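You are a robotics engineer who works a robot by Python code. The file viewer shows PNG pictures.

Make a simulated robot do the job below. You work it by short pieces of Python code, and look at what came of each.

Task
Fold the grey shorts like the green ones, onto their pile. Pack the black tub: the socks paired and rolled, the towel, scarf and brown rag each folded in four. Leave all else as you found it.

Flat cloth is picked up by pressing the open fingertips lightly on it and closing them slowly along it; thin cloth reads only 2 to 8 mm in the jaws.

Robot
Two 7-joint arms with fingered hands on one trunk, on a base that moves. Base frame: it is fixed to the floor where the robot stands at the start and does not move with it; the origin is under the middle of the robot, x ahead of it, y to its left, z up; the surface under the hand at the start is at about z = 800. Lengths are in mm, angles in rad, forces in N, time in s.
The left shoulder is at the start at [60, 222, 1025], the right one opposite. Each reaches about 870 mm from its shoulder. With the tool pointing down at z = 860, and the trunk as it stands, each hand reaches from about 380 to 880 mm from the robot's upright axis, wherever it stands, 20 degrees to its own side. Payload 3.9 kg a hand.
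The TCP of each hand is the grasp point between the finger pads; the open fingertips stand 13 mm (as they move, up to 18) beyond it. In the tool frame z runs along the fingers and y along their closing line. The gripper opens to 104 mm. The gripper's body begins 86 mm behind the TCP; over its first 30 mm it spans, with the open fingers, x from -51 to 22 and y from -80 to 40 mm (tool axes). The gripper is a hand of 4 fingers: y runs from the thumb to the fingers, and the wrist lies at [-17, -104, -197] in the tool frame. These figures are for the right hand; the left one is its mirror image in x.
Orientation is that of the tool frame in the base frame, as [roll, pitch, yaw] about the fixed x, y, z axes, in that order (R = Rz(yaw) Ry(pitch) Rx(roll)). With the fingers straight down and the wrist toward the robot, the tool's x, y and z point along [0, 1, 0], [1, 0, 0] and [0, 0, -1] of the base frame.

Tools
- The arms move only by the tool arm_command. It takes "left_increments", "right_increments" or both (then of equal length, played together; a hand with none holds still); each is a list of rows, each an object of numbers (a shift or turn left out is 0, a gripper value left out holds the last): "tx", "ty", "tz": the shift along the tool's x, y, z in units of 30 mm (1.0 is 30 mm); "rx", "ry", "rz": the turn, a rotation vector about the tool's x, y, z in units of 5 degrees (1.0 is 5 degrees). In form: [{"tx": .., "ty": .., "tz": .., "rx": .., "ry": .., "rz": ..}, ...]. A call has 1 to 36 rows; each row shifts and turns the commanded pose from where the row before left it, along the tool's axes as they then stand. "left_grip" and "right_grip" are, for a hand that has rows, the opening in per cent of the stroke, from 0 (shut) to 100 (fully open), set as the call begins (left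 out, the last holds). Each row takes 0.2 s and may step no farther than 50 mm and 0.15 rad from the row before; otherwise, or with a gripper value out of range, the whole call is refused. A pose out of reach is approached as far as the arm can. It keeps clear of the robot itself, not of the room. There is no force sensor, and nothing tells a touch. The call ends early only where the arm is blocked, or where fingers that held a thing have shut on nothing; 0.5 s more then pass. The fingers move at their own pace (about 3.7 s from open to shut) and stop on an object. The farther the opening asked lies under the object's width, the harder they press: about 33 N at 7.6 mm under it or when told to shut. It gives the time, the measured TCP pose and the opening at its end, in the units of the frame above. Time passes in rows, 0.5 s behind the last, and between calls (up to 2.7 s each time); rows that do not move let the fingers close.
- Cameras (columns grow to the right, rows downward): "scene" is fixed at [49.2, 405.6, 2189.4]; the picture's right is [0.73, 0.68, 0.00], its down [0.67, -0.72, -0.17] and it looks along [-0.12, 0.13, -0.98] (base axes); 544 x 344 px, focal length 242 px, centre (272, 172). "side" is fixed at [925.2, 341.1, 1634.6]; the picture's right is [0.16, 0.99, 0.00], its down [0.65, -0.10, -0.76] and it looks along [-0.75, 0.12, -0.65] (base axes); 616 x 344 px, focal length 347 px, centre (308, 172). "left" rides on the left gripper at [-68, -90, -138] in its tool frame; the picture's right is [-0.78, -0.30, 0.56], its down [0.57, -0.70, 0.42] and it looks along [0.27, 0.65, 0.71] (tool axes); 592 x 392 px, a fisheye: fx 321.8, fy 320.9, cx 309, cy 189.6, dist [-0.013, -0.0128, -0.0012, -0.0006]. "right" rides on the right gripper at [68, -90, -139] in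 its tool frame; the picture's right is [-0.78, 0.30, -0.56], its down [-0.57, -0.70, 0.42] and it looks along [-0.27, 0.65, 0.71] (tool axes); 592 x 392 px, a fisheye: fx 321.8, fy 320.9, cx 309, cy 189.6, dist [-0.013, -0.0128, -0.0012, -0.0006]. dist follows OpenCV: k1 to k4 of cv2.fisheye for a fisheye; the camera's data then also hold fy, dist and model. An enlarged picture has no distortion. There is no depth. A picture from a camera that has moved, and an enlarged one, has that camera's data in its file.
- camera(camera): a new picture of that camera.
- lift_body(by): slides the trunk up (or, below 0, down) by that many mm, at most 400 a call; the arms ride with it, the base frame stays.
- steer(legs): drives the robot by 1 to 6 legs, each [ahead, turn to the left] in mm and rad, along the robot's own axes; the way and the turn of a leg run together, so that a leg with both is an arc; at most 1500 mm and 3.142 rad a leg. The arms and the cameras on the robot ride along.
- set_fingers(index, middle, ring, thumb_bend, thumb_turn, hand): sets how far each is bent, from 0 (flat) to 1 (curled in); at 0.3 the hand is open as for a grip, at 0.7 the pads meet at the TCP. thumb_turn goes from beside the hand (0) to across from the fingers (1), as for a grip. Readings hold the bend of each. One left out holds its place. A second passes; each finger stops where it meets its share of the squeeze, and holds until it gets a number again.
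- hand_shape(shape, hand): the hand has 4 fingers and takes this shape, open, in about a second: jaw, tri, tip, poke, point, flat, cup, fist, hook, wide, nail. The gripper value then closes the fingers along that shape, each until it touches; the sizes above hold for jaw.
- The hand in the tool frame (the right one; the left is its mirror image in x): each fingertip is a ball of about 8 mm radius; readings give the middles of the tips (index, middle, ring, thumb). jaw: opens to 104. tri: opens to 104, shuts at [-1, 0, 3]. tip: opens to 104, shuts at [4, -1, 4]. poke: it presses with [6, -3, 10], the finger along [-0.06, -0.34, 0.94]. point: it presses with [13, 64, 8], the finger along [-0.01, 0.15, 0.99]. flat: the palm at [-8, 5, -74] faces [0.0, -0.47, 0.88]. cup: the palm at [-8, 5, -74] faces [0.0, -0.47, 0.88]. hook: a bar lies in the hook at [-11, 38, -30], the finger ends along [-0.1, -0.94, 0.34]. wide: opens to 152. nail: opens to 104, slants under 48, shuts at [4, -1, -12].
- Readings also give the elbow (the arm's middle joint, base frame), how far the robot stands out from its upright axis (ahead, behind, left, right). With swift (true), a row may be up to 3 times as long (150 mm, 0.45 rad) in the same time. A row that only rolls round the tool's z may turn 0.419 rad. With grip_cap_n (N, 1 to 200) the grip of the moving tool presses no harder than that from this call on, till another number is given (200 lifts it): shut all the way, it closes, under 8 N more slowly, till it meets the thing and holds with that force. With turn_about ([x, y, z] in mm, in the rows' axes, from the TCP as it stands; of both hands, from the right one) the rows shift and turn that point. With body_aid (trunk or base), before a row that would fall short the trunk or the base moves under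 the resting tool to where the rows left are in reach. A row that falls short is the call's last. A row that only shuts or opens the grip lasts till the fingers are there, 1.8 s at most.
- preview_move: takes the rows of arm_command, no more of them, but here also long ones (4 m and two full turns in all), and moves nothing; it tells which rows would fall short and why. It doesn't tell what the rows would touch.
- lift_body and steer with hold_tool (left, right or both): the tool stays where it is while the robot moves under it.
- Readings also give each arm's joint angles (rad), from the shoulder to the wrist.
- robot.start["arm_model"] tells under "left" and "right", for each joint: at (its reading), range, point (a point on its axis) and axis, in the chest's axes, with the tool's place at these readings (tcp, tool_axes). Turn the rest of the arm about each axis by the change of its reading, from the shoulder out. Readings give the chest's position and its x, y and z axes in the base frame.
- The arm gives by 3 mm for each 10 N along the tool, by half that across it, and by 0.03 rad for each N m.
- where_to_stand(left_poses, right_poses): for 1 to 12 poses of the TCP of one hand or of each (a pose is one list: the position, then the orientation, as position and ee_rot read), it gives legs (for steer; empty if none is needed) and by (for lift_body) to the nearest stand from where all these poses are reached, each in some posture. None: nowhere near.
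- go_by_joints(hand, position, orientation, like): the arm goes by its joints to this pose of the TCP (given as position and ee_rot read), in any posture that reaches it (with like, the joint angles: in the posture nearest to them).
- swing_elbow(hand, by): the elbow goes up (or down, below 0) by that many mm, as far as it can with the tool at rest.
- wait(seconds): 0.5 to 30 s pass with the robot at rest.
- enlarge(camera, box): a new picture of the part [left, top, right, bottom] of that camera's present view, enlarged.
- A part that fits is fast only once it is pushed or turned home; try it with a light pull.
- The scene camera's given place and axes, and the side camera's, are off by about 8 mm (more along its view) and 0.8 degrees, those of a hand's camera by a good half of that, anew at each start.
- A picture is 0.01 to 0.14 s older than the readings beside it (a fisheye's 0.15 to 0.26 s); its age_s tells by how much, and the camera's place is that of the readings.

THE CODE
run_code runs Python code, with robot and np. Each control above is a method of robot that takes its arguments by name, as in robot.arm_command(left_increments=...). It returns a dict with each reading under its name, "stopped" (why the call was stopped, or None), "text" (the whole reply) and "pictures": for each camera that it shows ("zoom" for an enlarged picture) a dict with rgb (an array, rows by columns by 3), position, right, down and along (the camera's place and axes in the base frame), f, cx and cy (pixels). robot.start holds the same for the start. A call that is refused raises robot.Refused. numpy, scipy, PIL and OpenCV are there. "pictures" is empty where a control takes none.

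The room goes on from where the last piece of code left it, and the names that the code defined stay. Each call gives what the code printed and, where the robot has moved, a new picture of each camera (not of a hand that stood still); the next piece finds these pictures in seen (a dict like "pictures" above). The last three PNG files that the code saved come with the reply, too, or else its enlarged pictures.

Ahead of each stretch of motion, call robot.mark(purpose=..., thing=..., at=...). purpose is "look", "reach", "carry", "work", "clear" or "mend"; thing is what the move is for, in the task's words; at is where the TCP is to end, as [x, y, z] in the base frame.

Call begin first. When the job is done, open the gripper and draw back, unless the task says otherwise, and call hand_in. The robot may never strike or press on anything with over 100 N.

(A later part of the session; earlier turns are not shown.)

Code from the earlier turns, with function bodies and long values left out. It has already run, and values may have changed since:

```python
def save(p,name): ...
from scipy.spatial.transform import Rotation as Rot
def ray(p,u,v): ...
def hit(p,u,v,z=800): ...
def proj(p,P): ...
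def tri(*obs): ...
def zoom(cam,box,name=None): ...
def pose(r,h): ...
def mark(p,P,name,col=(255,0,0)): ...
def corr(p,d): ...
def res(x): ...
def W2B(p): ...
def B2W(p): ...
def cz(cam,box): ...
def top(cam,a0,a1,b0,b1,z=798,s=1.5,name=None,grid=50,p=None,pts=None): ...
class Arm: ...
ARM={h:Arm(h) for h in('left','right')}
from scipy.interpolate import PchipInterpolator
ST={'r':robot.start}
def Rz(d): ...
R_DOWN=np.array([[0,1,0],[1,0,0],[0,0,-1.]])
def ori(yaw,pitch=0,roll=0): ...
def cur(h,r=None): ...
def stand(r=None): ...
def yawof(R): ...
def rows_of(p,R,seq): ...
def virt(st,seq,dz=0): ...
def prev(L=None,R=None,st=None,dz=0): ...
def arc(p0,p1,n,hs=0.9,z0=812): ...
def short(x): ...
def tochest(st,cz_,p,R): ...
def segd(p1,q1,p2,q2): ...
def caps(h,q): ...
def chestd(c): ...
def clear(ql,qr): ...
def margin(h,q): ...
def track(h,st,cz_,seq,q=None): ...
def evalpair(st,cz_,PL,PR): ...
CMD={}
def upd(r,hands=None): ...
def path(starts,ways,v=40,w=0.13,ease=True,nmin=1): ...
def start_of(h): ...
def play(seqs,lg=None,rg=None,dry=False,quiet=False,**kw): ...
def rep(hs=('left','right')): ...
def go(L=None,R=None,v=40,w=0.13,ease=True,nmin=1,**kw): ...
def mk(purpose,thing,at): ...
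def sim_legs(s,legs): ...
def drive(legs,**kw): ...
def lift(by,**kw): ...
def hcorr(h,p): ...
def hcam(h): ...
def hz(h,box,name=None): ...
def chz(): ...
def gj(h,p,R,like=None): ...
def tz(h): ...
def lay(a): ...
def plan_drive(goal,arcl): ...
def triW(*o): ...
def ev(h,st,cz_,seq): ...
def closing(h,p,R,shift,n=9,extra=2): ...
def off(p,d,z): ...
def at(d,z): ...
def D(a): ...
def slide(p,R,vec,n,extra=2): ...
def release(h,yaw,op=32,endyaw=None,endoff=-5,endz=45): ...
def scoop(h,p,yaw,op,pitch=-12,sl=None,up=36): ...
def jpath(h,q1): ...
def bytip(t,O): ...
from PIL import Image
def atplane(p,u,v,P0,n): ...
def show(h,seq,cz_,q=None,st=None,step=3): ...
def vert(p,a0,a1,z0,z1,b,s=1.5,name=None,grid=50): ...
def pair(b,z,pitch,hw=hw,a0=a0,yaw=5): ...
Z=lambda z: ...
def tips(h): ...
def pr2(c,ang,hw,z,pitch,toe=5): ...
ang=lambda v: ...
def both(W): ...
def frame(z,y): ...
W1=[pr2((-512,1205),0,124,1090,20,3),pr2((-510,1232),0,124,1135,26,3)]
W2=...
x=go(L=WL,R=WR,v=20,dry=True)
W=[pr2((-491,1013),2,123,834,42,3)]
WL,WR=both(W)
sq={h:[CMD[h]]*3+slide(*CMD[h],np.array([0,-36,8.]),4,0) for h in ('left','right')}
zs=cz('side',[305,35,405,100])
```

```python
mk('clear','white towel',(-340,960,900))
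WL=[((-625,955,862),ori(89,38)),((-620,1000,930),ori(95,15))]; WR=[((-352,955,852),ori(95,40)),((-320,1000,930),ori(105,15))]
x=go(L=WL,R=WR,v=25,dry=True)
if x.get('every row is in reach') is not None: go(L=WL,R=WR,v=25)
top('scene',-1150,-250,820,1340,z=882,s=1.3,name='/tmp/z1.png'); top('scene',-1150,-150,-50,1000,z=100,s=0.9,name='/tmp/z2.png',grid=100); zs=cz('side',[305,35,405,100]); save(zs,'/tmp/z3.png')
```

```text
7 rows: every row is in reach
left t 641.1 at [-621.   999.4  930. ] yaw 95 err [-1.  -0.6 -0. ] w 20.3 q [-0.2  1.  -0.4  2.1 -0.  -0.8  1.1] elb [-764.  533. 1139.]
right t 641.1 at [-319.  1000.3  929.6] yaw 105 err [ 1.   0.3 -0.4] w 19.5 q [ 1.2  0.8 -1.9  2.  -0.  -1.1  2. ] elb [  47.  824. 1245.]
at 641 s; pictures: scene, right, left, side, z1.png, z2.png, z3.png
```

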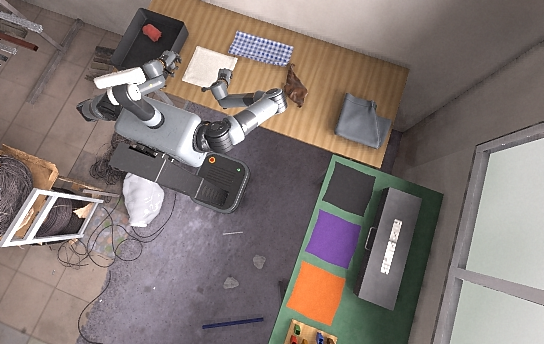

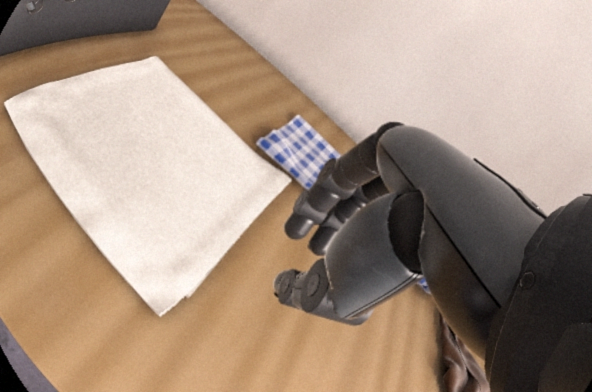

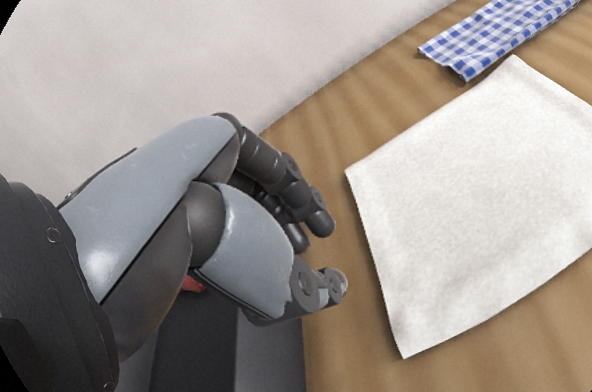

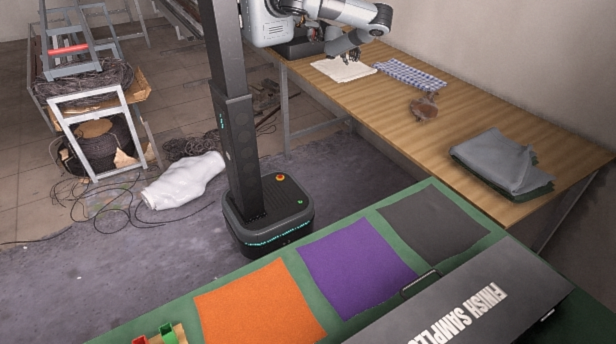

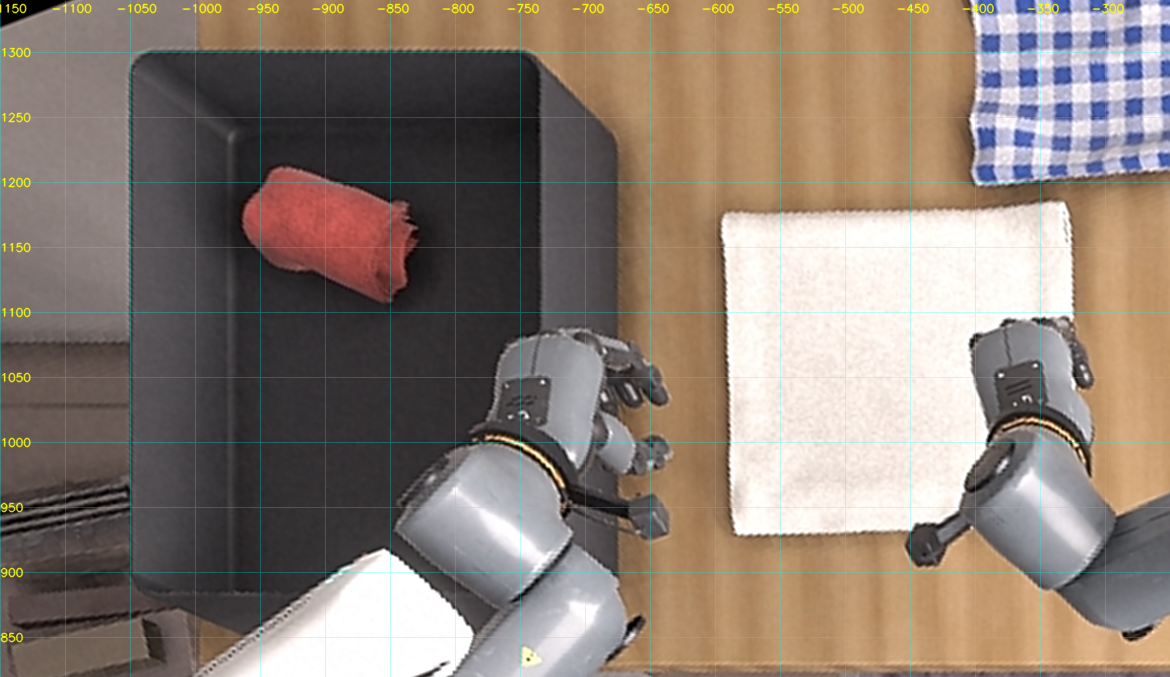

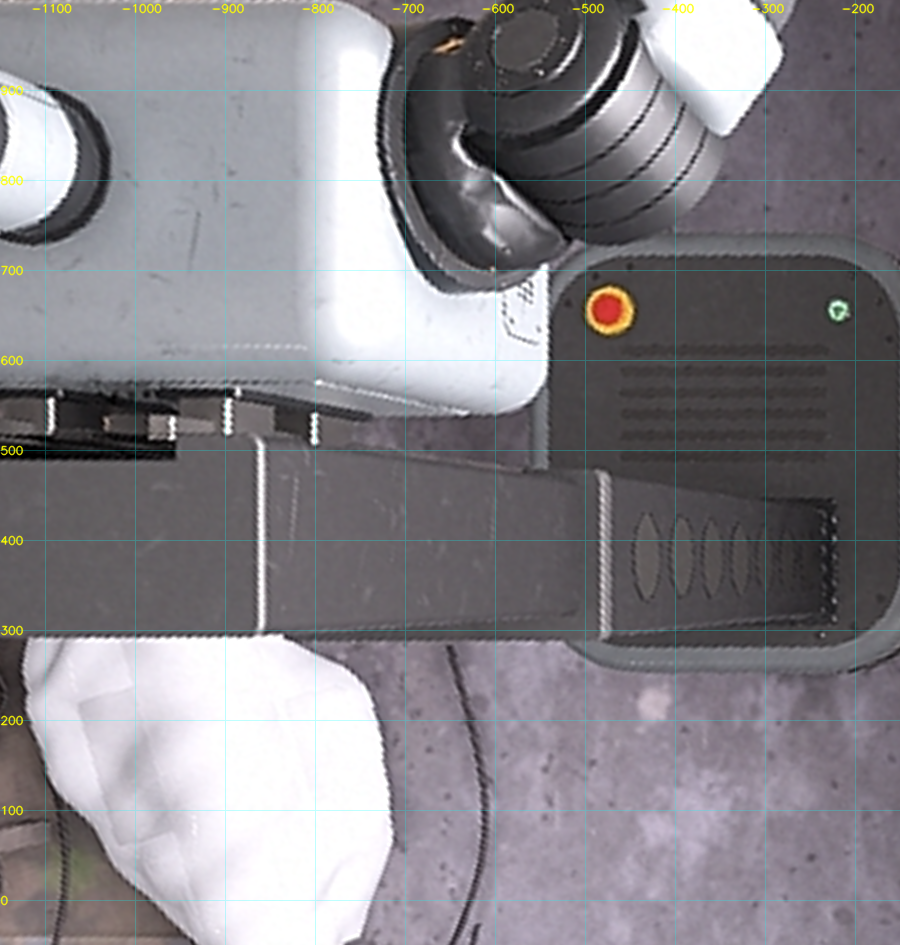

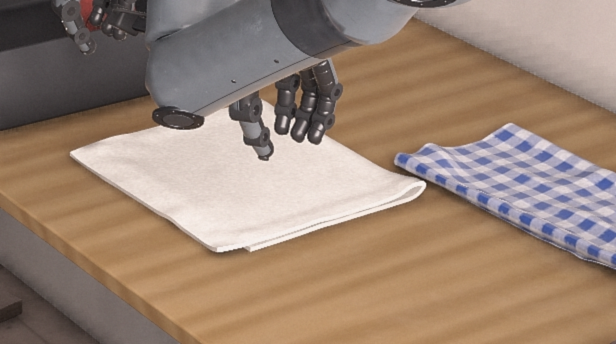

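```python
def elb(h,q,cz_): return ARM[h].fk(q,True)[2][3][2]+cz_
def ev(st,cz_,PL,PR):
    el,er,c,ql,qr=evalpair(np.array(st,float),cz_,PL,PR)
    return f"{st} {cz_} e {el:.0f} {er:.0f} clr {c:.0f} m {margin('left',ql):.2f} {margin('right',qr):.2f} elb {elb('left',ql,cz_):.0f} {elb('right',qr,cz_):.0f} qL {ql.round(1)} qR {qr.round(1)}"
PL=(np.array([-494,1015,818.]),ori(169,1.5)); PR=(np.array([-498,1198,818.]),ori(189,1.5))
for st in [(-306,486,90),(-306,486,115),(-306,486,130),(-340,600,115),(-330,620,130),(-250,620,125),(-200,660,135)]:
    for cz_ in (1240,1310): print(ev(st,cz_,PL,PR))
print('tub')
PL=(np.array([-975,1010,850.]),ori(80,-15)); PR=(np.array([-805,1010,850.]),ori(100,-15))
for st in [(-605,620,117),(-570,620,125),(-520,620,130),(-600,580,110)]:
    for cz_ in (1240,1310): print(ev(st,cz_,PL,PR))
```

```text
(-306, 486, 90) 1240 e 0 139 clr -51 m 0.13 0.22 elb 968 1146 qL [ 0.3  0.  -0.5  1.5 -0.5 -1.9  1.8] qR [ 1.2 -0.2 -0.9  0.3  1.6 -1.  -1.3]
(-306, 486, 90) 1310 e 0 166 clr -76 m 0.29 0.20 elb 1038 1188 qL [ 0.3  0.1 -0.5  1.3 -0.4 -1.7  1.9] qR [ 1.1 -0.2 -1.   0.3  1.6 -1.  -1.4]
(-306, 486, 115) 1240 e 0 28 clr -4 m 0.24 0.29 elb 1029 1149 qL [ 0.7 -0.2 -0.9  1.  -0.1 -1.8  2. ] qR [ 1.1  0.3 -0.7  0.3  1.6 -1.1 -1.4]
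(-306, 486, 115) 1310 e 0 59 clr -30 m 0.18 0.30 elb 1105 1188 qL [ 0.7 -0.2 -1.   0.7 -0.1 -1.6  2.1] qR [ 1.   0.2 -0.7  0.3  1.6 -1.  -1.4]
(-306, 486, 130) 1240 e 0 0 clr 22 m 0.05 0.86 elb 1137 1095 qL [ 1.3 -0.4 -1.8  0.7  0.9 -1.5  2.2] qR [ 0.7  0.7 -0.5  0.9  1.5 -1.1 -1.1]
(-306, 486, 130) 1310 e 66 11 clr 43 m 0.05 0.49 elb 1166 1168 qL [ 1.1 -0.4 -1.8  0.6  0.8 -1.4  2.3] qR [ 0.8  0.5 -0.5  0.5  1.6 -1.  -1.4]
(-340, 600, 115) 1240 e 0 0 clr 22 m 0.16 0.94 elb 970 1061 qL [ 0.1 -0.2 -0.9  1.4 -0.7 -1.8  1.8] qR [ 0.6  0.6 -0.7  1.4  1.3 -1.1 -0.8]
(-340, 600, 115) 1310 e 0 0 clr 22 m 0.25 0.88 elb 1038 1116 qL [ 0.2 -0.2 -1.   1.2 -0.5 -1.7  2. ] qR [ 0.6  0.5 -0.7  1.1  1.3 -1.  -1. ]
(-330, 620, 130) 1240 e 0 0 clr 22 m 0.15 0.81 elb 981 1064 qL [ 0.3 -0.2 -1.2  1.3 -0.5 -1.9  1.8] qR [ 0.3  0.9 -0.5  1.7  1.3 -1.  -0.7]
(-330, 620, 130) 1310 e 0 0 clr 22 m 0.16 1.00 elb 1051 1112 qL [ 0.3 -0.2 -1.2  1.1 -0.4 -1.7  1.9] qR [ 0.3  0.8 -0.5  1.5  1.3 -0.9 -0.8]
(-250, 620, 125) 1240 e 0 0 clr 22 m 0.20 1.01 elb 966 1057 qL [ 0.3 -0.1 -1.   1.5 -0.5 -1.8  1.7] qR [ 0.6  0.6 -0.7  1.4  1.2 -1.  -0.6]
(-250, 620, 125) 1310 e 0 0 clr 22 m 0.33 0.92 elb 1035 1111 qL [ 0.2 -0.1 -1.   1.3 -0.5 -1.6  1.8] qR [ 0.6  0.5 -0.7  1.2  1.2 -0.9 -0.8]
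(-200, 660, 135) 1240 e 0 0 clr 22 m 0.26 0.89 elb 965 1051 qL [ 0.3 -0.  -1.   1.5 -0.5 -1.7  1.6] qR [ 0.4  0.7 -0.6  1.6  1.1 -0.9 -0.4]
(-200, 660, 135) 1310 e 0 0 clr 22 m 0.38 1.04 elb 1033 1103 qL [ 0.2 -0.  -1.   1.3 -0.5 -1.6  1.7] qR [ 0.4  0.6 -0.7  1.4  1.1 -0.8 -0.6]
tub
(-605, 620, 117) 1240 e 0 0 clr -6 m 0.57 0.26 elb 1077 1008 qL [ 0.5  0.9 -0.8  1.9  0.8 -1.2  0.3] qR [ 0.5  0.4 -1.1  2.   0.3 -1.8  1.5]
(-605, 620, 117) 1310 e 0 0 clr -6 m 0.73 0.42 elb 1116 1050 qL [ 0.4  0.8 -0.8  1.8  0.7 -1.1  0.2] qR [ 0.3  0.3 -1.1  1.8  0.1 -1.6  1.5]
(-570, 620, 125) 1240 e 0 0 clr -6 m 0.75 0.23 elb 1078 1008 qL [ 0.6  0.7 -0.9  1.8  0.9 -1.2  0.2] qR [ 0.5  0.5 -1.   2.   0.2 -1.8  1.6]
(-570, 620, 125) 1310 e 0 0 clr -6 m 0.91 0.40 elb 1118 1050 qL [ 0.6  0.6 -0.9  1.6  0.8 -1.1  0.1] qR [ 0.3  0.4 -1.   1.8  0.1 -1.6  1.5]
(-520, 620, 130) 1240 e 0 0 clr -6 m 0.82 0.23 elb 1085 1012 qL [ 0.7  0.7 -0.9  1.6  1.  -1.2  0. ] qR [ 0.5  0.4 -1.   1.9  0.3 -1.8  1.6]
(-520, 620, 130) 1310 e 0 0 clr -6 m 0.94 0.39 elb 1128 1055 qL [ 0.7  0.5 -0.9  1.4  0.9 -1.1 -0.1] qR [ 0.4  0.3 -1.   1.7  0.1 -1.6  1.6]
(-600, 580, 110) 1240 e 0 0 clr -6 m 0.61 0.35 elb 1084 1026 qL [ 0.4  0.9 -0.7  1.9  0.9 -1.2  0.3] qR [ 0.6  0.3 -1.1  1.8  0.3 -1.7  1.5]
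(-600, 580, 110) 1310 e 0 0 clr -6 m 0.77 0.50 elb 1124 1067 qL [ 0.4  0.8 -0.8  1.7  0.8 -1.1  0.3] qR [ 0.5  0.2 -1.1  1.6  0.2 -1.5  1.4]
at 641 s; pictures: none, as the robot has not moved
```

```python
PL=(np.array([-494,1018,818.]),ori(162,1.5)); PR=(np.array([-498,1198,818.]),ori(187,1.5))
for st in [(-341,618,120),(-341,618,110),(-320,640,118)]: print(ev(st,1310,PL,PR))
print('tub')
for pitch,b in ((15,985),(0,1060)):
  PL=(np.array([-981,b,848.]),ori(71,pitch)); PR=(np.array([-801,b,848.]),ori(96,pitch))
  for st in [(-444,740,140),(-470,720,150),(-520,690,135),(-560,640,120)]: print(pitch,ev(st,1310,PL,PR))
```

```text
(-341, 618, 120) 1310 e 0 0 clr 29 m 0.27 1.02 elb 1035 1106 qL [ 0.2 -0.1 -1.1  1.3 -0.5 -1.7  1.9] qR [ 0.5  0.6 -0.7  1.4  1.3 -0.9 -0.8]
(-341, 618, 110) 1310 e 0 0 clr 29 m 0.30 0.81 elb 1025 1114 qL [ 0.1 -0.1 -0.9  1.4 -0.6 -1.7  1.8] qR [ 0.7  0.4 -0.8  1.1  1.3 -1.  -0.9]
(-320, 640, 118) 1310 e 0 0 clr 29 m 0.34 0.96 elb 1025 1102 qL [ 0.1 -0.1 -1.   1.4 -0.6 -1.7  1.8] qR [ 0.5  0.6 -0.7  1.4  1.2 -0.9 -0.8]
tub
15 (-444, 740, 140) 1310 e 0 0 clr 41 m 1.04 0.22 elb 1095 1033 qL [ 0.3  0.6 -0.5  1.5  1.5 -1.  -1.1] qR [ 0.1 -0.2 -1.   1.2 -0.9 -1.7  1.8]
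15 (-470, 720, 150) 1310 e 0 0 clr 41 m 0.85 0.32 elb 1095 1022 qL [ 0.5  0.4 -0.7  1.3  1.4 -0.9 -1.1] qR [-0.1 -0.1 -0.9  1.5 -1.  -1.7  1.8]
15 (-520, 690, 135) 1310 e 0 0 clr 41 m 0.83 0.38 elb 1089 1021 qL [ 0.2  0.7 -0.6  1.7  1.3 -0.8 -0.8] qR [-0.1 -0.  -1.   1.5 -1.  -1.6  1.7]
15 (-560, 640, 120) 1310 e 0 0 clr 41 m 0.66 0.42 elb 1102 1020 qL [ 0.   0.8 -0.5  1.9  1.2 -0.6 -0.6] qR [-0.   0.  -1.1  1.5 -0.9 -1.5  1.6]
0 (-444, 740, 140) 1310 e 0 0 clr 27 m 0.92 0.32 elb 1122 1032 qL [ 0.7  0.5 -0.7  1.3  1.2 -1.  -0.8] qR [ 0.2  0.  -0.9  1.5 -0.4 -1.7  1.7]
0 (-470, 720, 150) 1310 e 0 0 clr 27 m 0.65 0.32 elb 1138 1022 qL [ 0.9  0.2 -0.9  1.   1.3 -0.9 -0.8] qR [ 0.   0.2 -0.7  1.7 -0.5 -1.7  1.6]
0 (-520, 690, 135) 1310 e 0 0 clr 27 m 0.93 0.39 elb 1108 1024 qL [ 0.6  0.5 -0.8  1.4  1.1 -0.9 -0.5] qR [ 0.1  0.2 -0.9  1.7 -0.5 -1.6  1.6]
0 (-560, 640, 120) 1310 e 0 0 clr 27 m 0.90 0.49 elb 1105 1034 qL [ 0.4  0.7 -0.7  1.6  0.9 -0.9 -0.3] qR [ 0.3  0.2 -1.   1.6 -0.4 -1.5  1.5]
at 641 s; pictures: none, as the robot has not moved
```

```python
def carry_to(st_from,st_to,p,R):
    "pose that, riding with the base from st_from to st_to, ends at (p,R)"
    M=Rz(st_from[2]-st_to[2]); return (M@(np.array(p,float)-[st_to[0],st_to[1],0])+[st_from[0],st_from[1],0],M@R)
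legs=[(140,np.radians(27))]; st2=sim_legs(stand(),legs); print(st2)
HL=carry_to(stand(),st2,(-494,1018,895),ori(162,1.5)); HR=carry_to(stand(),st2,(-498,1196,895),ori(187,1.5)); print(HL[0],HR[0])
WL=[((-440,950,930),ori(115,8)),HL]; WR=[((-215,1045,925),ori(135,8)),HR]
seq=path({h:start_of(h) for h in ('left','right')},{'left':WL,'right':WR},v=40)
tl=track('left',stand(),chz(),seq['left'],q=np.array(ST['r']['left_joint angles'])); tr=track('right',stand(),chz(),seq['right'],q=np.array(ST['r']['right_joint angles']))
print([round(clear(a[0],b[0])) for a,b in zip(tl,tr)],tl[-1][0].round(1),tr[-1][0].round(1))
x=play(seq,dry=True)
if x.get('every row is in reach') is not None:
    mk('reach','white towel',(-498,1196,895))
    play(seq,lg=70,rg=70); drive(legs); rep()
    hz('left',[150,0,592,392],'/tmp/z1.png'); hz('right',[0,0,440,392],'/tmp/z2.png')
```

```text
[-338.3  620.7  117.2]
[-263.9  910.6  895. ] [-186.6 1071.   895. ]
[127, 123, 118, 107, 81, 65, 63, 48, 35, 29, 27] [ 0.  -0.2 -0.9  1.5 -0.8 -1.8  1.6] [ 0.8  0.9 -1.1  1.6  1.5 -0.7 -0.6]
11 rows: every row is in reach
left t 643.8 at [-265.1  911.3  893.8] yaw 135 err [-1.2  0.7 -1.2] w 72.5 q [ 0.2 -0.  -1.1  1.6 -0.5 -1.9  1.8] elb [-486.  641. 1034.]
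right t 643.8 at [-185.4 1070.7  894.3] yaw 160 err [ 1.3 -0.3 -0.7] w 72.5 q [ 1.3  0.9 -2.   1.4 -0.2  0.4  1.5] elb [  74.  817. 1298.]
stand [-343.1  620.1  116.9] None
left t 645.9 at [-493.2 1018.5  893.8] yaw 162 err None w 72.5 q [ 0.2 -0.  -1.1  1.6 -0.5 -1.9  1.8] elb [-568.  677. 1034.]
right t 645.9 at [-494.9 1196.4  893.6] yaw -173 err None w 72.9 q [ 1.3  0.9 -2.   1.4 -0.2  0.4  1.5] elb [-148. 1088. 1297.]
at 646 s; pictures: scene, right, left, side, z1.png, z2.png
```

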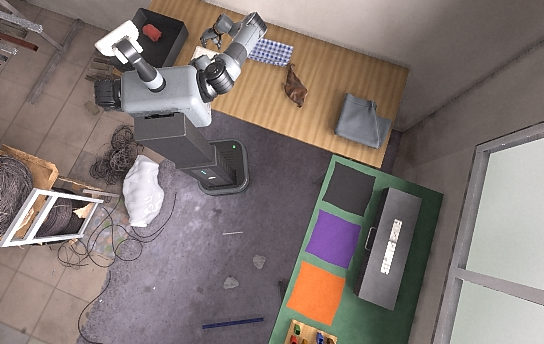

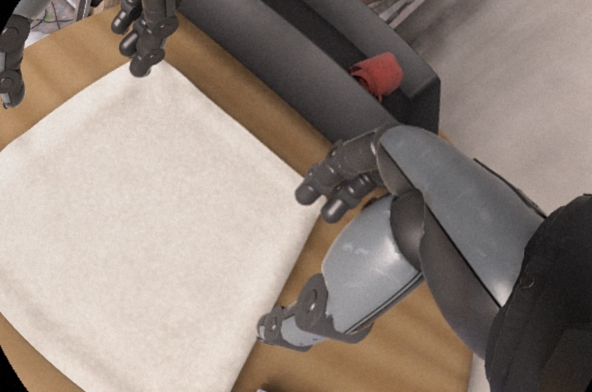

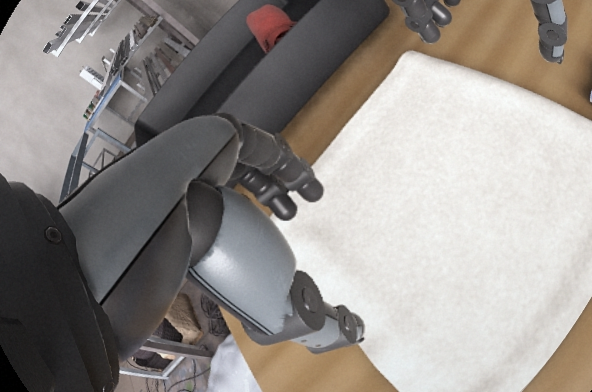

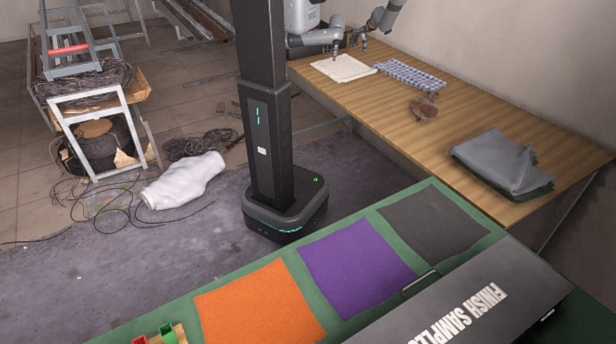

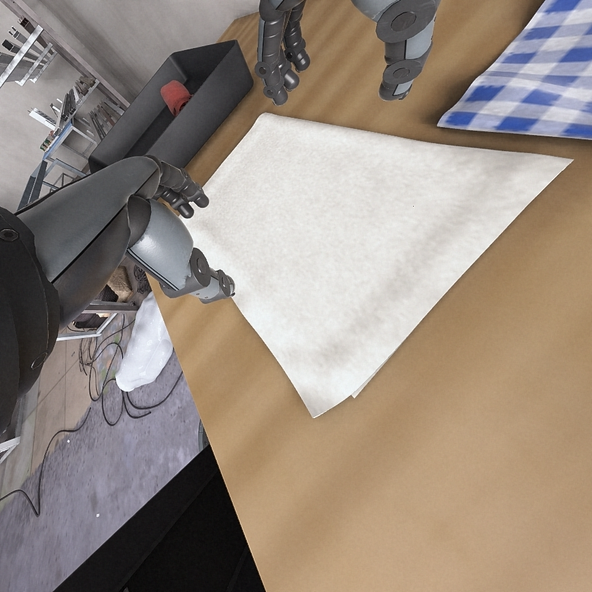

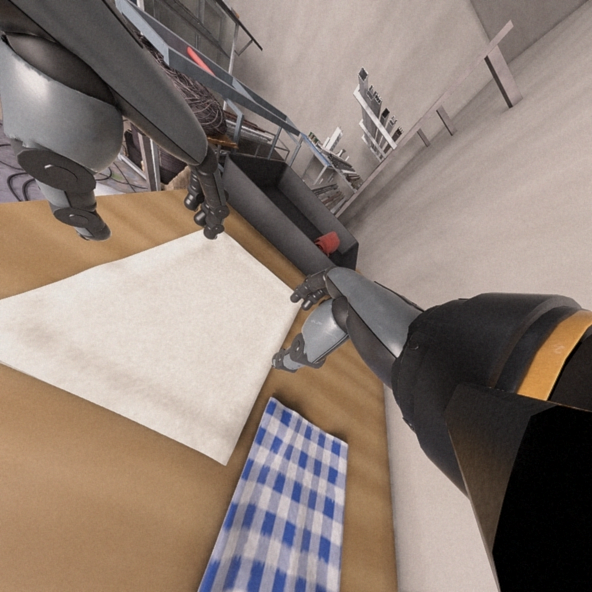

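```python
i1=top(None,-680,-310,930,1270,z=806,s=1.7,p=hz('left',[150,0,592,392])); i2=top(None,-680,-310,930,1270,z=806,s=1.7,p=hz('right',[0,0,440,392]))
Image.fromarray(np.hstack([i1,i2])).save('/tmp/z1.png')
```

```text
at 646 s; pictures: z1.png
```

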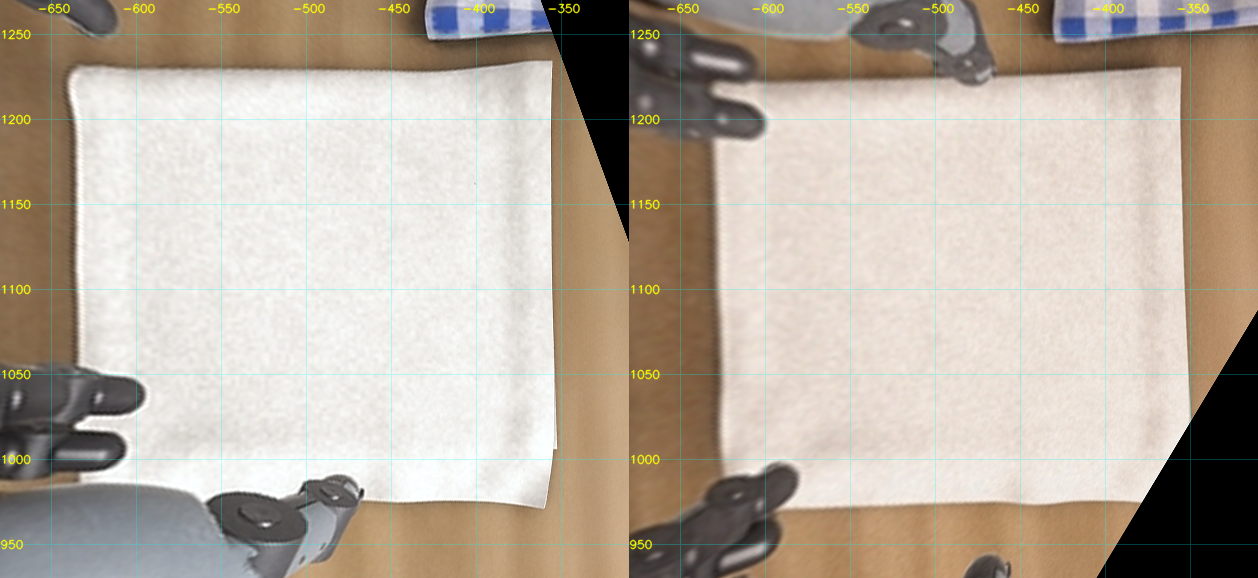

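```python
pA=np.array([-494,1026,0.]); pB=np.array([-494,1201,0.]); RA=ori(165,1.5); RB=ori(189,1.5)
print(ev(tuple(stand()),chz(),(pA+Z(818),RA),(pB+Z(818),RB)))
mk('reach','white towel',pB+Z(817))
WL=[(pA+Z(850),RA),(pA+Z(817),RA)]; WR=[(pB+Z(850),RB),(pB+Z(817),RB)]
x=go(L=WL,R=WR,v=16,dry=True)
if x.get('every row is in reach') is not None:
    go(L=WL,R=WR,v=16); tips('left'); tips('right')
```

```text
(np.float64(-343.1303330743085), np.float64(620.1175892718364), np.float64(116.85685687825081)) 1309.9 e 0 0 clr 21 m 0.26 0.96 elb 1035 1109 qL [ 0.2 -0.1 -1.   1.3 -0.5 -1.7  1.9] qR [ 0.5  0.6 -0.7  1.3  1.3 -1.  -0.9]
7 rows: every row is in reach
left t 647.8 at [-493.4 1025.3  818.5] yaw 165 err [ 0.6 -0.7  1.5] w 72.9 q [ 0.3 -0.  -1.2  1.3 -0.3 -1.8  2. ] elb [-577.  690. 1039.]
right t 647.8 at [-492.8 1200.3  818. ] yaw -171 err [ 1.2 -0.7  1. ] w 72.9 q [ 1.1  0.8 -2.   1.1 -0.1  0.5  1.3] elb [-170. 1076. 1231.]
left tips [[-11.3, 44.5, 3.3], [10.9, 44.5, 4.6], [32.9, 44.0, 0.2], [-0.2, -44.9, 3.7]] z [816.5 815.2 819.5 813.5]
right tips [[11.2, 43.9, 3.9], [-10.7, 44.0, 4.7], [-33.2, 43.6, 0.6], [0.4, -44.5, 3.5]] z [815.4 814.6 818.8 813.2]
at 648 s; pictures: scene, right, left, side
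```

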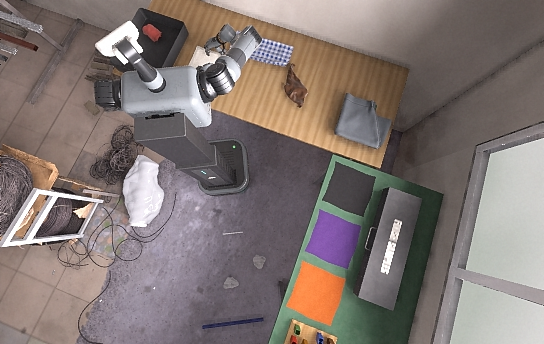

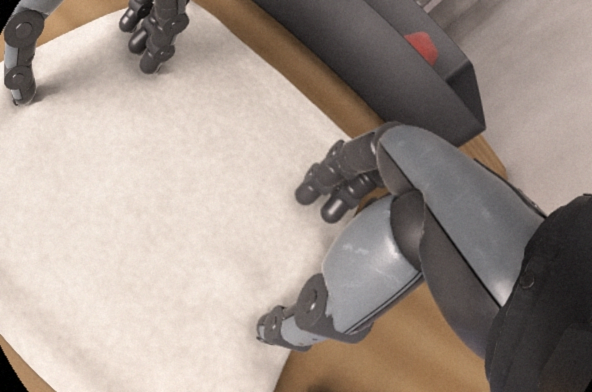

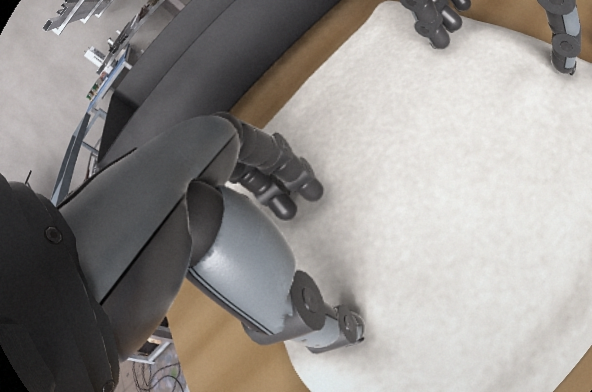

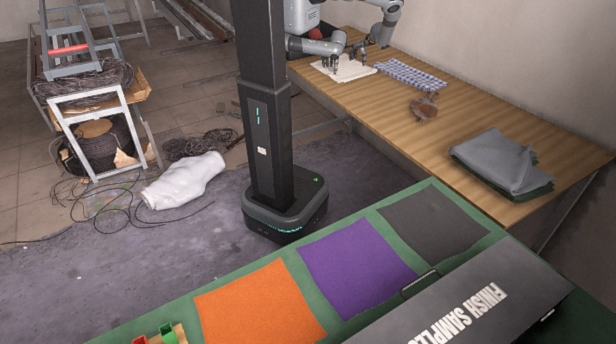

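```python
RA=ori(165,0.4); RB=ori(189,0.4)
go(L=[(pA+Z(814.5),RA)],R=[(pB+Z(814.5),RB)],nmin=2,quiet=True)
sl=path({'left':CMD['left']},{'left':[(pA+Z(815),ori(165,1.5))]},nmin=14,ease=False)['left']; sr=path({'right':CMD['right']},{'right':[(pB+Z(815),ori(189,1.5))]},nmin=14,ease=False)['right']
play({'left':sl,'right':sr},lg=0,rg=0,grip_cap_n=14)
zs=cz('side',[305,40,390,95]); save(zs,'/tmp/z1.png')
```

```text
left t 651.8 at [-493.8 1027.   818.3] yaw 165 err [0.2 1.  3.3] w 3.1 q [ 0.3 -0.  -1.2  1.3 -0.3 -1.8  2. ] elb [-578.  691. 1039.]
right t 651.8 at [-494.2 1197.8  817.1] yaw -171 err [-0.2 -3.2  2.1] w 2.0 q [ 1.1  0.8 -2.   1.1 -0.1  0.5  1.3] elb [-171. 1076. 1230.]
at 652 s; pictures: scene, right, left, side, z1.png
```

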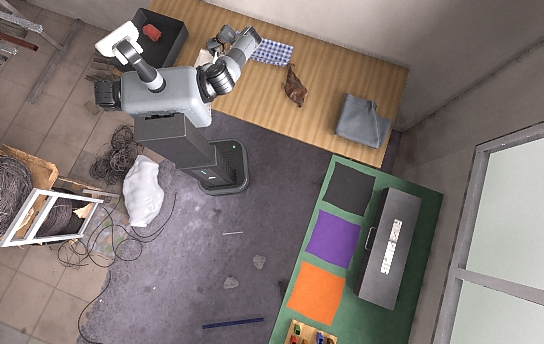

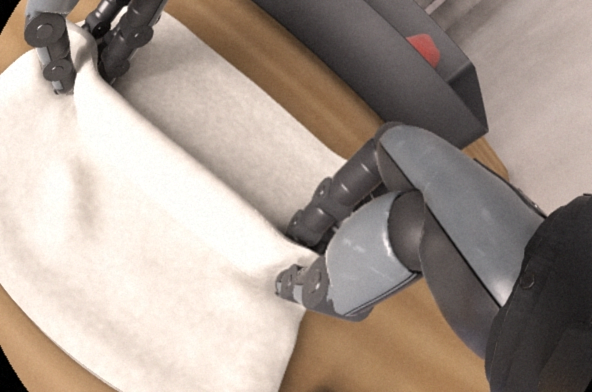

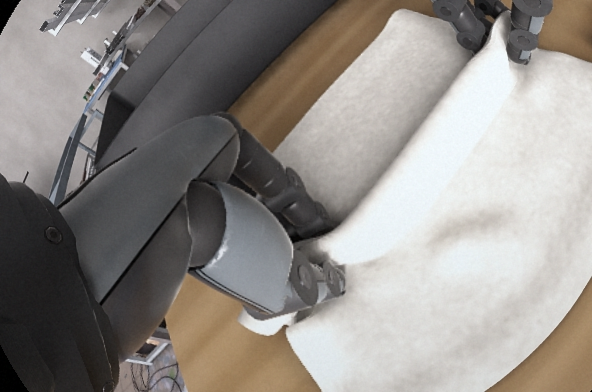

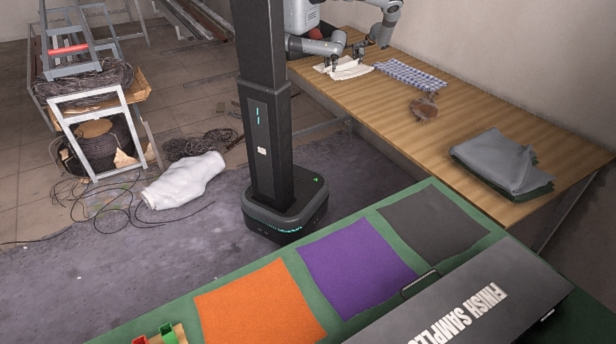

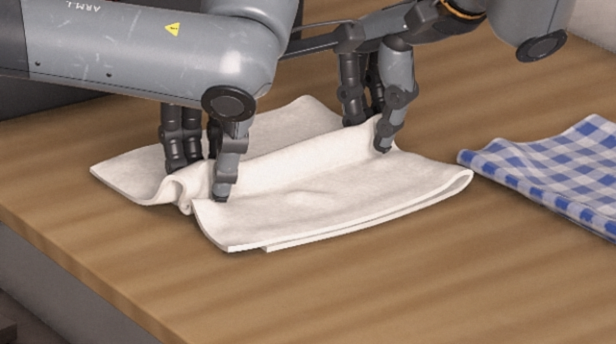

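```python
mk('work','white towel',pB+Z(990))
pA2=pA+[0,1,0]; pB2=pB+[0,-3,0]
WL=[(pA2+Z(990),ori(165,3))]; WR=[(pB2+Z(990),ori(189,3))]
x=go(L=WL,R=WR,v=22,dry=True)
if x.get('every row is in reach') is not None:
    go(L=WL,R=WR,v=22)
    zs=cz('side',[305,15,390,85]); save(zs,'/tmp/z1.png'); hz('left',[230,0,592,392],'/tmp/z2.png'); hz('right',[0,0,360,392],'/tmp/z3.png')
```

```text
10 rows: every row is in reach
left t 656.2 at [-493.1 1027.   990.8] yaw 165 err [ 0.9 -0.   0.8] w 0.4 q [ 1.6  0.3 -1.8  2.   1.2 -1.7  2.8] elb [-685.  872. 1335.]
right t 656.2 at [-492.6 1195.6  989.4] yaw -171 err [ 1.4 -2.4 -0.6] w 0.0 q [ 1.5  1.1 -2.1  1.5 -0.2  0.5  1.6] elb [-126. 1084. 1361.]
at 658 s; pictures: scene, right, left, side, z1.png, z2.png, z3.png
```

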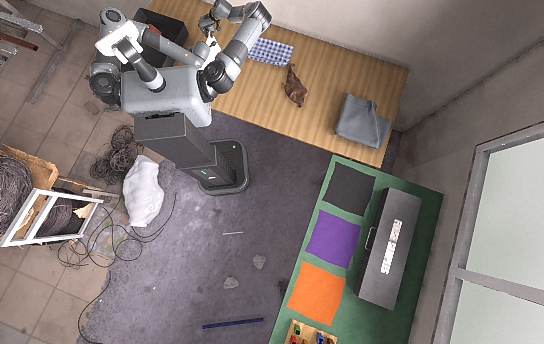

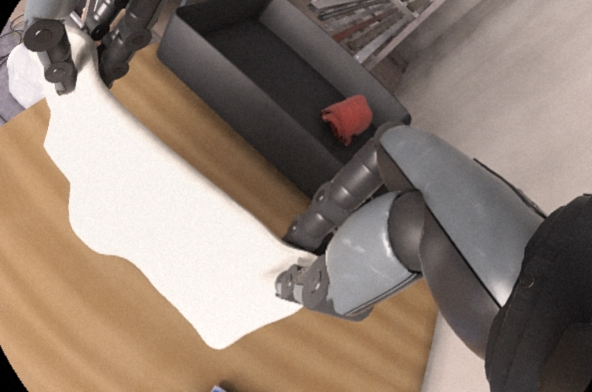

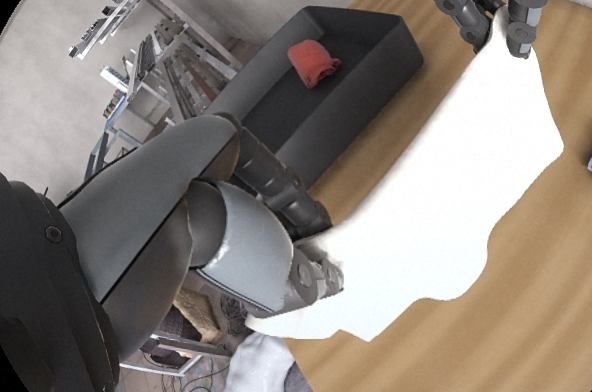

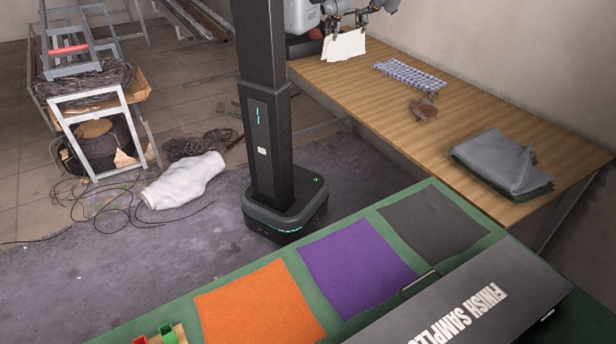

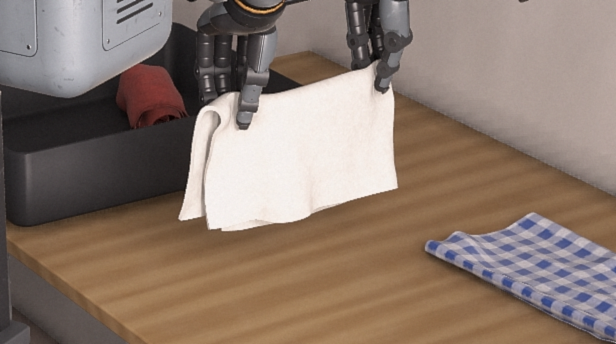

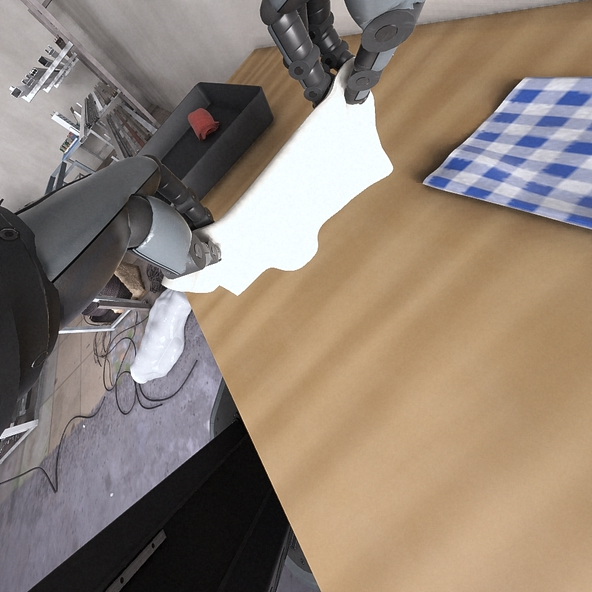

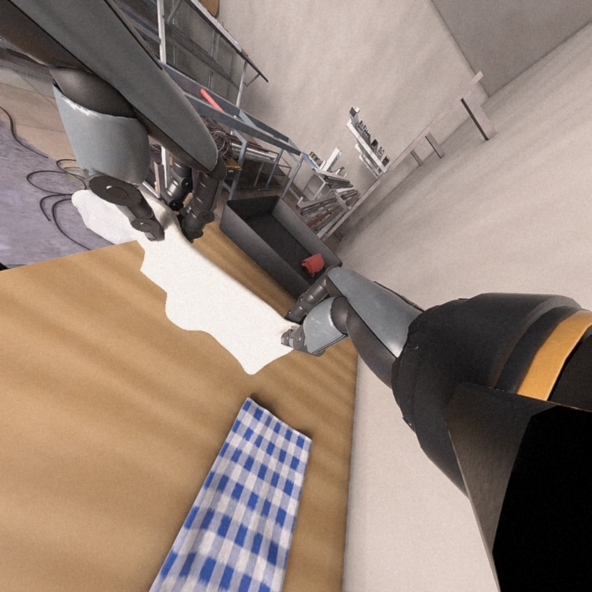

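```python
def pT(c,ang,z,pitch,hw=85,toe=(15,9)):
    u=np.array([np.cos(np.radians(ang)),np.sin(np.radians(ang)),0]); c=np.array([c[0],c[1],z*1.])
    Rp=lambda t: Rz(ang+90)@R_DOWN@Rot.from_euler('x',-pitch,degrees=True).as_matrix()@Rot.from_euler('z',-t,degrees=True).as_matrix()
    return (c-hw*u,Rp(-toe[0])),(c+hw*u,Rp(toe[1]))
print([yawof(w[1]) for w in pT((-493,1111),90,990,3)])
legs=[(140,np.radians(16))]; st2=sim_legs(stand(),legs); print(st2)
T=pT((-888,1075),0,1030,3); HL=carry_to(stand(),st2,*T[0]); HR=carry_to(stand(),st2,*T[1]); cE=(HL[0]+HR[0])/2; aE=ang(HR[0]-HL[0]); print(cE,aE)
W=[pT((-540,1120),55,1025,3),pT((-620,1115),15,1030,3),pT(cE,aE,1030,3)]
WL,WR=both(W)
seq=path({h:start_of(h) for h in ('left','right')},{'left':WL,'right':WR},v=28,w=0.11)
print([round(np.linalg.norm(a[0]-b[0])) for a,b in zip(seq['left'],seq['right'])])
tl=track('left',stand(),chz(),seq['left'],q=np.array(ST['r']['left_joint angles'])); tr=track('right',stand(),chz(),seq['right'],q=np.array(ST['r']['right_joint angles']))
print([round(clear(a[0],b[0])) for a,b in zip(tl,tr)],tl[-1][0].round(1),tr[-1][0].round(1))
x=play(seq,dry=True)
```

```text
[np.float64(164.98034439927747), np.float64(-170.9878514616356)]
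[-422.8  734.7  132.9]
[-696.4 1075.5 1030. ] -15.999999999999975
[170, 167, 166, 166, 167, 169, 172, 172, 171, 169, 168, 168, 170, 171, 171, 170, 170, 170, 170]
[17, 14, 13, 12, 12, 14, 16, 17, 15, 14, 13, 13, 15, 16, 16, 15, 15, 14, 15] [ 0.9  1.1 -0.9  1.7  1.6 -0.9 -0.4] [ 1.6  0.5 -1.7  1.9  1.  -1.7  2.4]
19 rows: every row is in reach
at 658 s; pictures: scene, side
```

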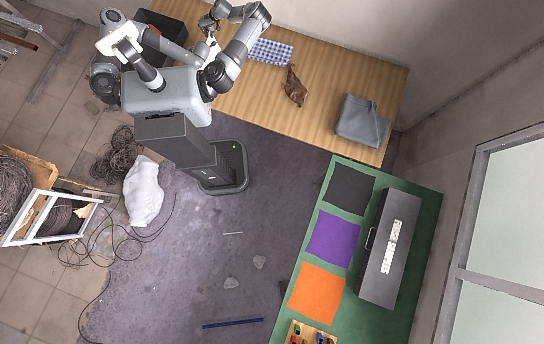

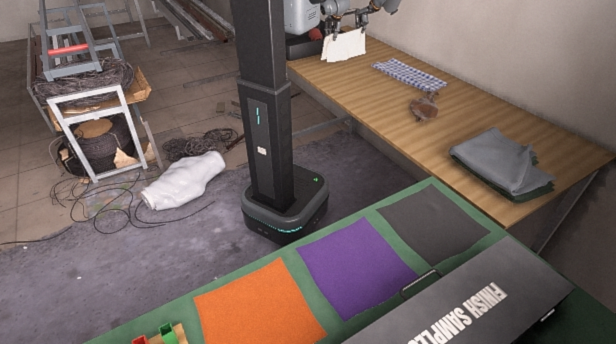

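```python
def pairpath(keys,fn,v=28,w=0.11,ease=True):
    "keys: rows (ca,cb,ang,z,pitch), first = present; fn(c,ang,z,pitch)->(L,R)"
    K=np.array(keys,float); P=[fn(k[:2],*k[2:]) for k in K]
    def st_(A,B): return max(max(np.linalg.norm(a[0]-b[0])/v,Rot.from_matrix(a[1].T@b[1]).magnitude()/w) for a,b in zip(A,B))
    s=np.r_[0,np.cumsum([max(st_(P[i],P[i+1]),1e-3) for i in range(len(P)-1)])]
    F=PchipInterpolator(s,K) if len(K)>2 else (lambda t:K[0]+np.outer(np.atleast_1d(t)/s[-1],K[1]-K[0]))
    ss=np.linspace(0,s[-1],120); Q=[fn(k[:2],*k[2:]) for k in F(ss)]
    c=np.r_[0,np.cumsum([st_(Q[i],Q[i+1])+1e-9 for i in range(119)])]; N=max(1,int(np.ceil(c[-1]+(1.2 if ease and c[-1]>1.5 else 0))))
    wt=np.ones(N)
    if ease and N>3: wt[0]=.55; wt[-1]=.4; wt[-2]=.8
    t=np.interp(np.cumsum(wt)/wt.sum()*c[-1],c,ss); t[-1]=s[-1]
    Q=[fn(k[:2],*k[2:]) for k in F(t)]
    return {'left':[q[0] for q in Q],'right':[q[1] for q in Q]}
seq=pairpath([(-494,1112.5,90,990,3),(-540,1120,55,1025,3),(-620,1112,15,1030,3),(cE[0],cE[1],aE,1030,3)],pT)
x=play(seq,dry=True)
if x.get('every row is in reach') is not None:
    mk('carry','white towel',(-803,1075,1030))
    play(seq); drive(legs); rep()
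    hz('left',[230,0,592,392],'/tmp/z2.png'); hz('right',[0,0,360,392],'/tmp/z3.png'); zoom('side',[255,0,365,70],'/tmp/z1.png')
```

```text
19 rows: every row is in reach
left t 662.1 at [-777.3 1097.8 1030.6] yaw 59 err [ 0.8 -1.2  0.6] w 0.4 q [ 1.9  1.  -2.6  1.6  0.5  0.4  1.3] elb [-810.  733. 1438.]
right t 662.1 at [-613.3 1051.1 1030.4] yaw 83 err [ 1.4 -1.   0.4] w 0.0 q [ 1.9  0.4 -1.9  1.9  1.3 -1.4  2.5] elb [-336. 1036. 1416.]
stand [-418.1  734.4  133. ] None
left t 664.2 at [-972.2 1071.6 1029.3] yaw 75 err None w 0.4 q [ 1.9  1.  -2.6  1.6  0.5  0.4  1.3] elb [-901.  713. 1438.]
right t 664.2 at [-802.4 1072.8 1029.6] yaw 99 err None w 0.0 q [ 1.9  0.4 -1.9  1.9  1.3 -1.4  2.5] elb [-529. 1134. 1416.]
at 665 s; pictures: scene, right, left, side, z2.png, z3.png, z1.png
```

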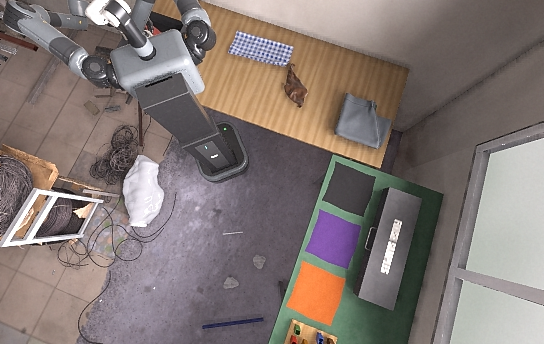

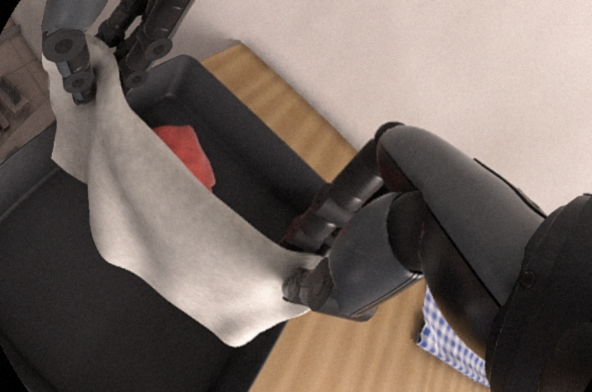

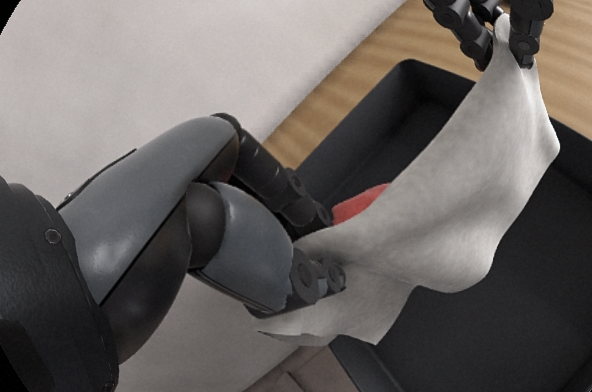

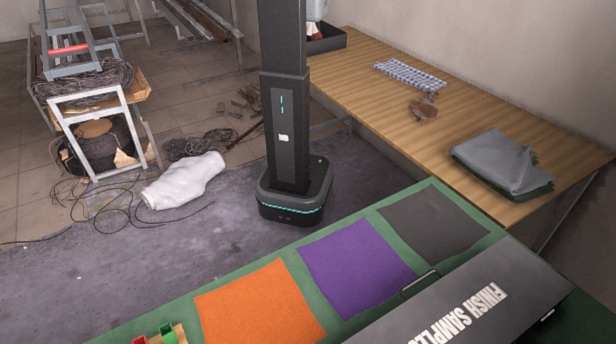

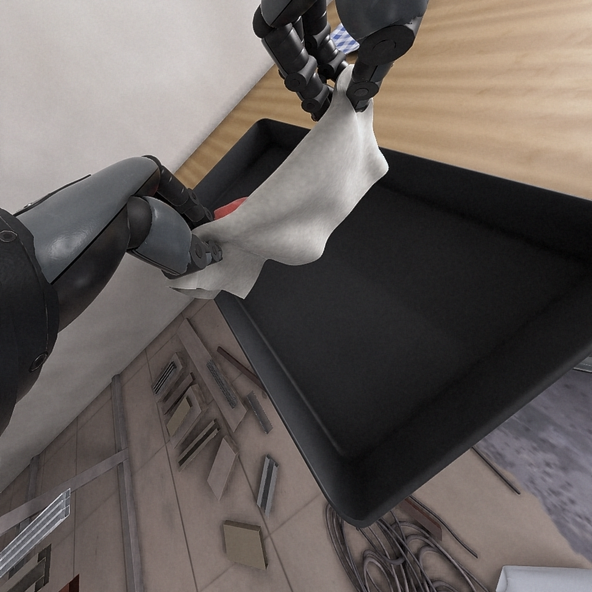

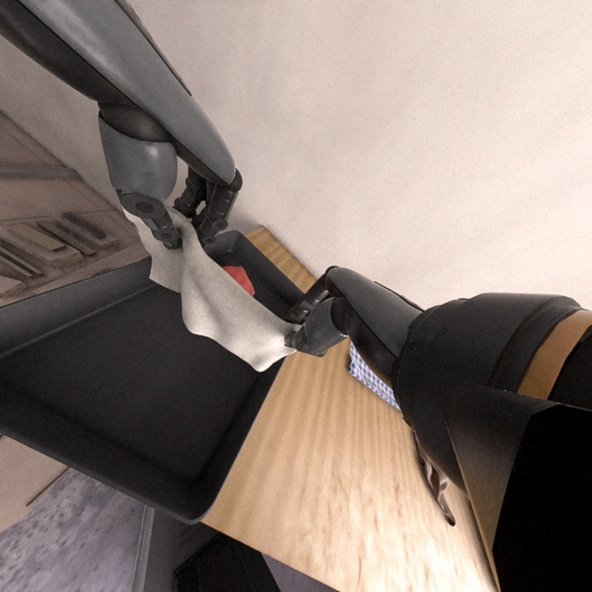

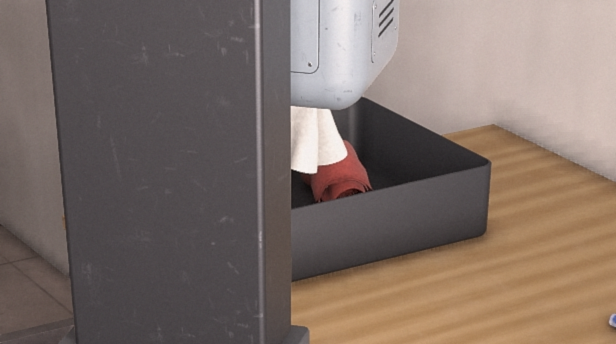

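```python
zl0=hz('left',[230,0,592,392]); zr0=hz('right',[0,0,360,392])
i1=top(None,-1100,-690,840,1340,z=882,s=1.5,p=zl0); i2=top(None,-1100,-690,840,1340,z=882,s=1.5,p=zr0); Image.fromarray(np.hstack([i1,i2])).save('/tmp/z1.png')
print('right low',triW((zl0,387,170),(zr0,261,371))); print('left low',triW((zl0,245,299),(zr0,152,279)),triW((zl0,170,289),(zr0,125,213)))
```

```text
right low (array([-764.4, 1041.9,  885.4]), [2.0, 2.0])
left low (array([-1022.7,  1057.5,   865.6]), [0.5, 0.5]) (array([-1032.1,  1058. ,  1007.2]), [11.1, 11.1])
at 665 s; pictures: z1.png
```

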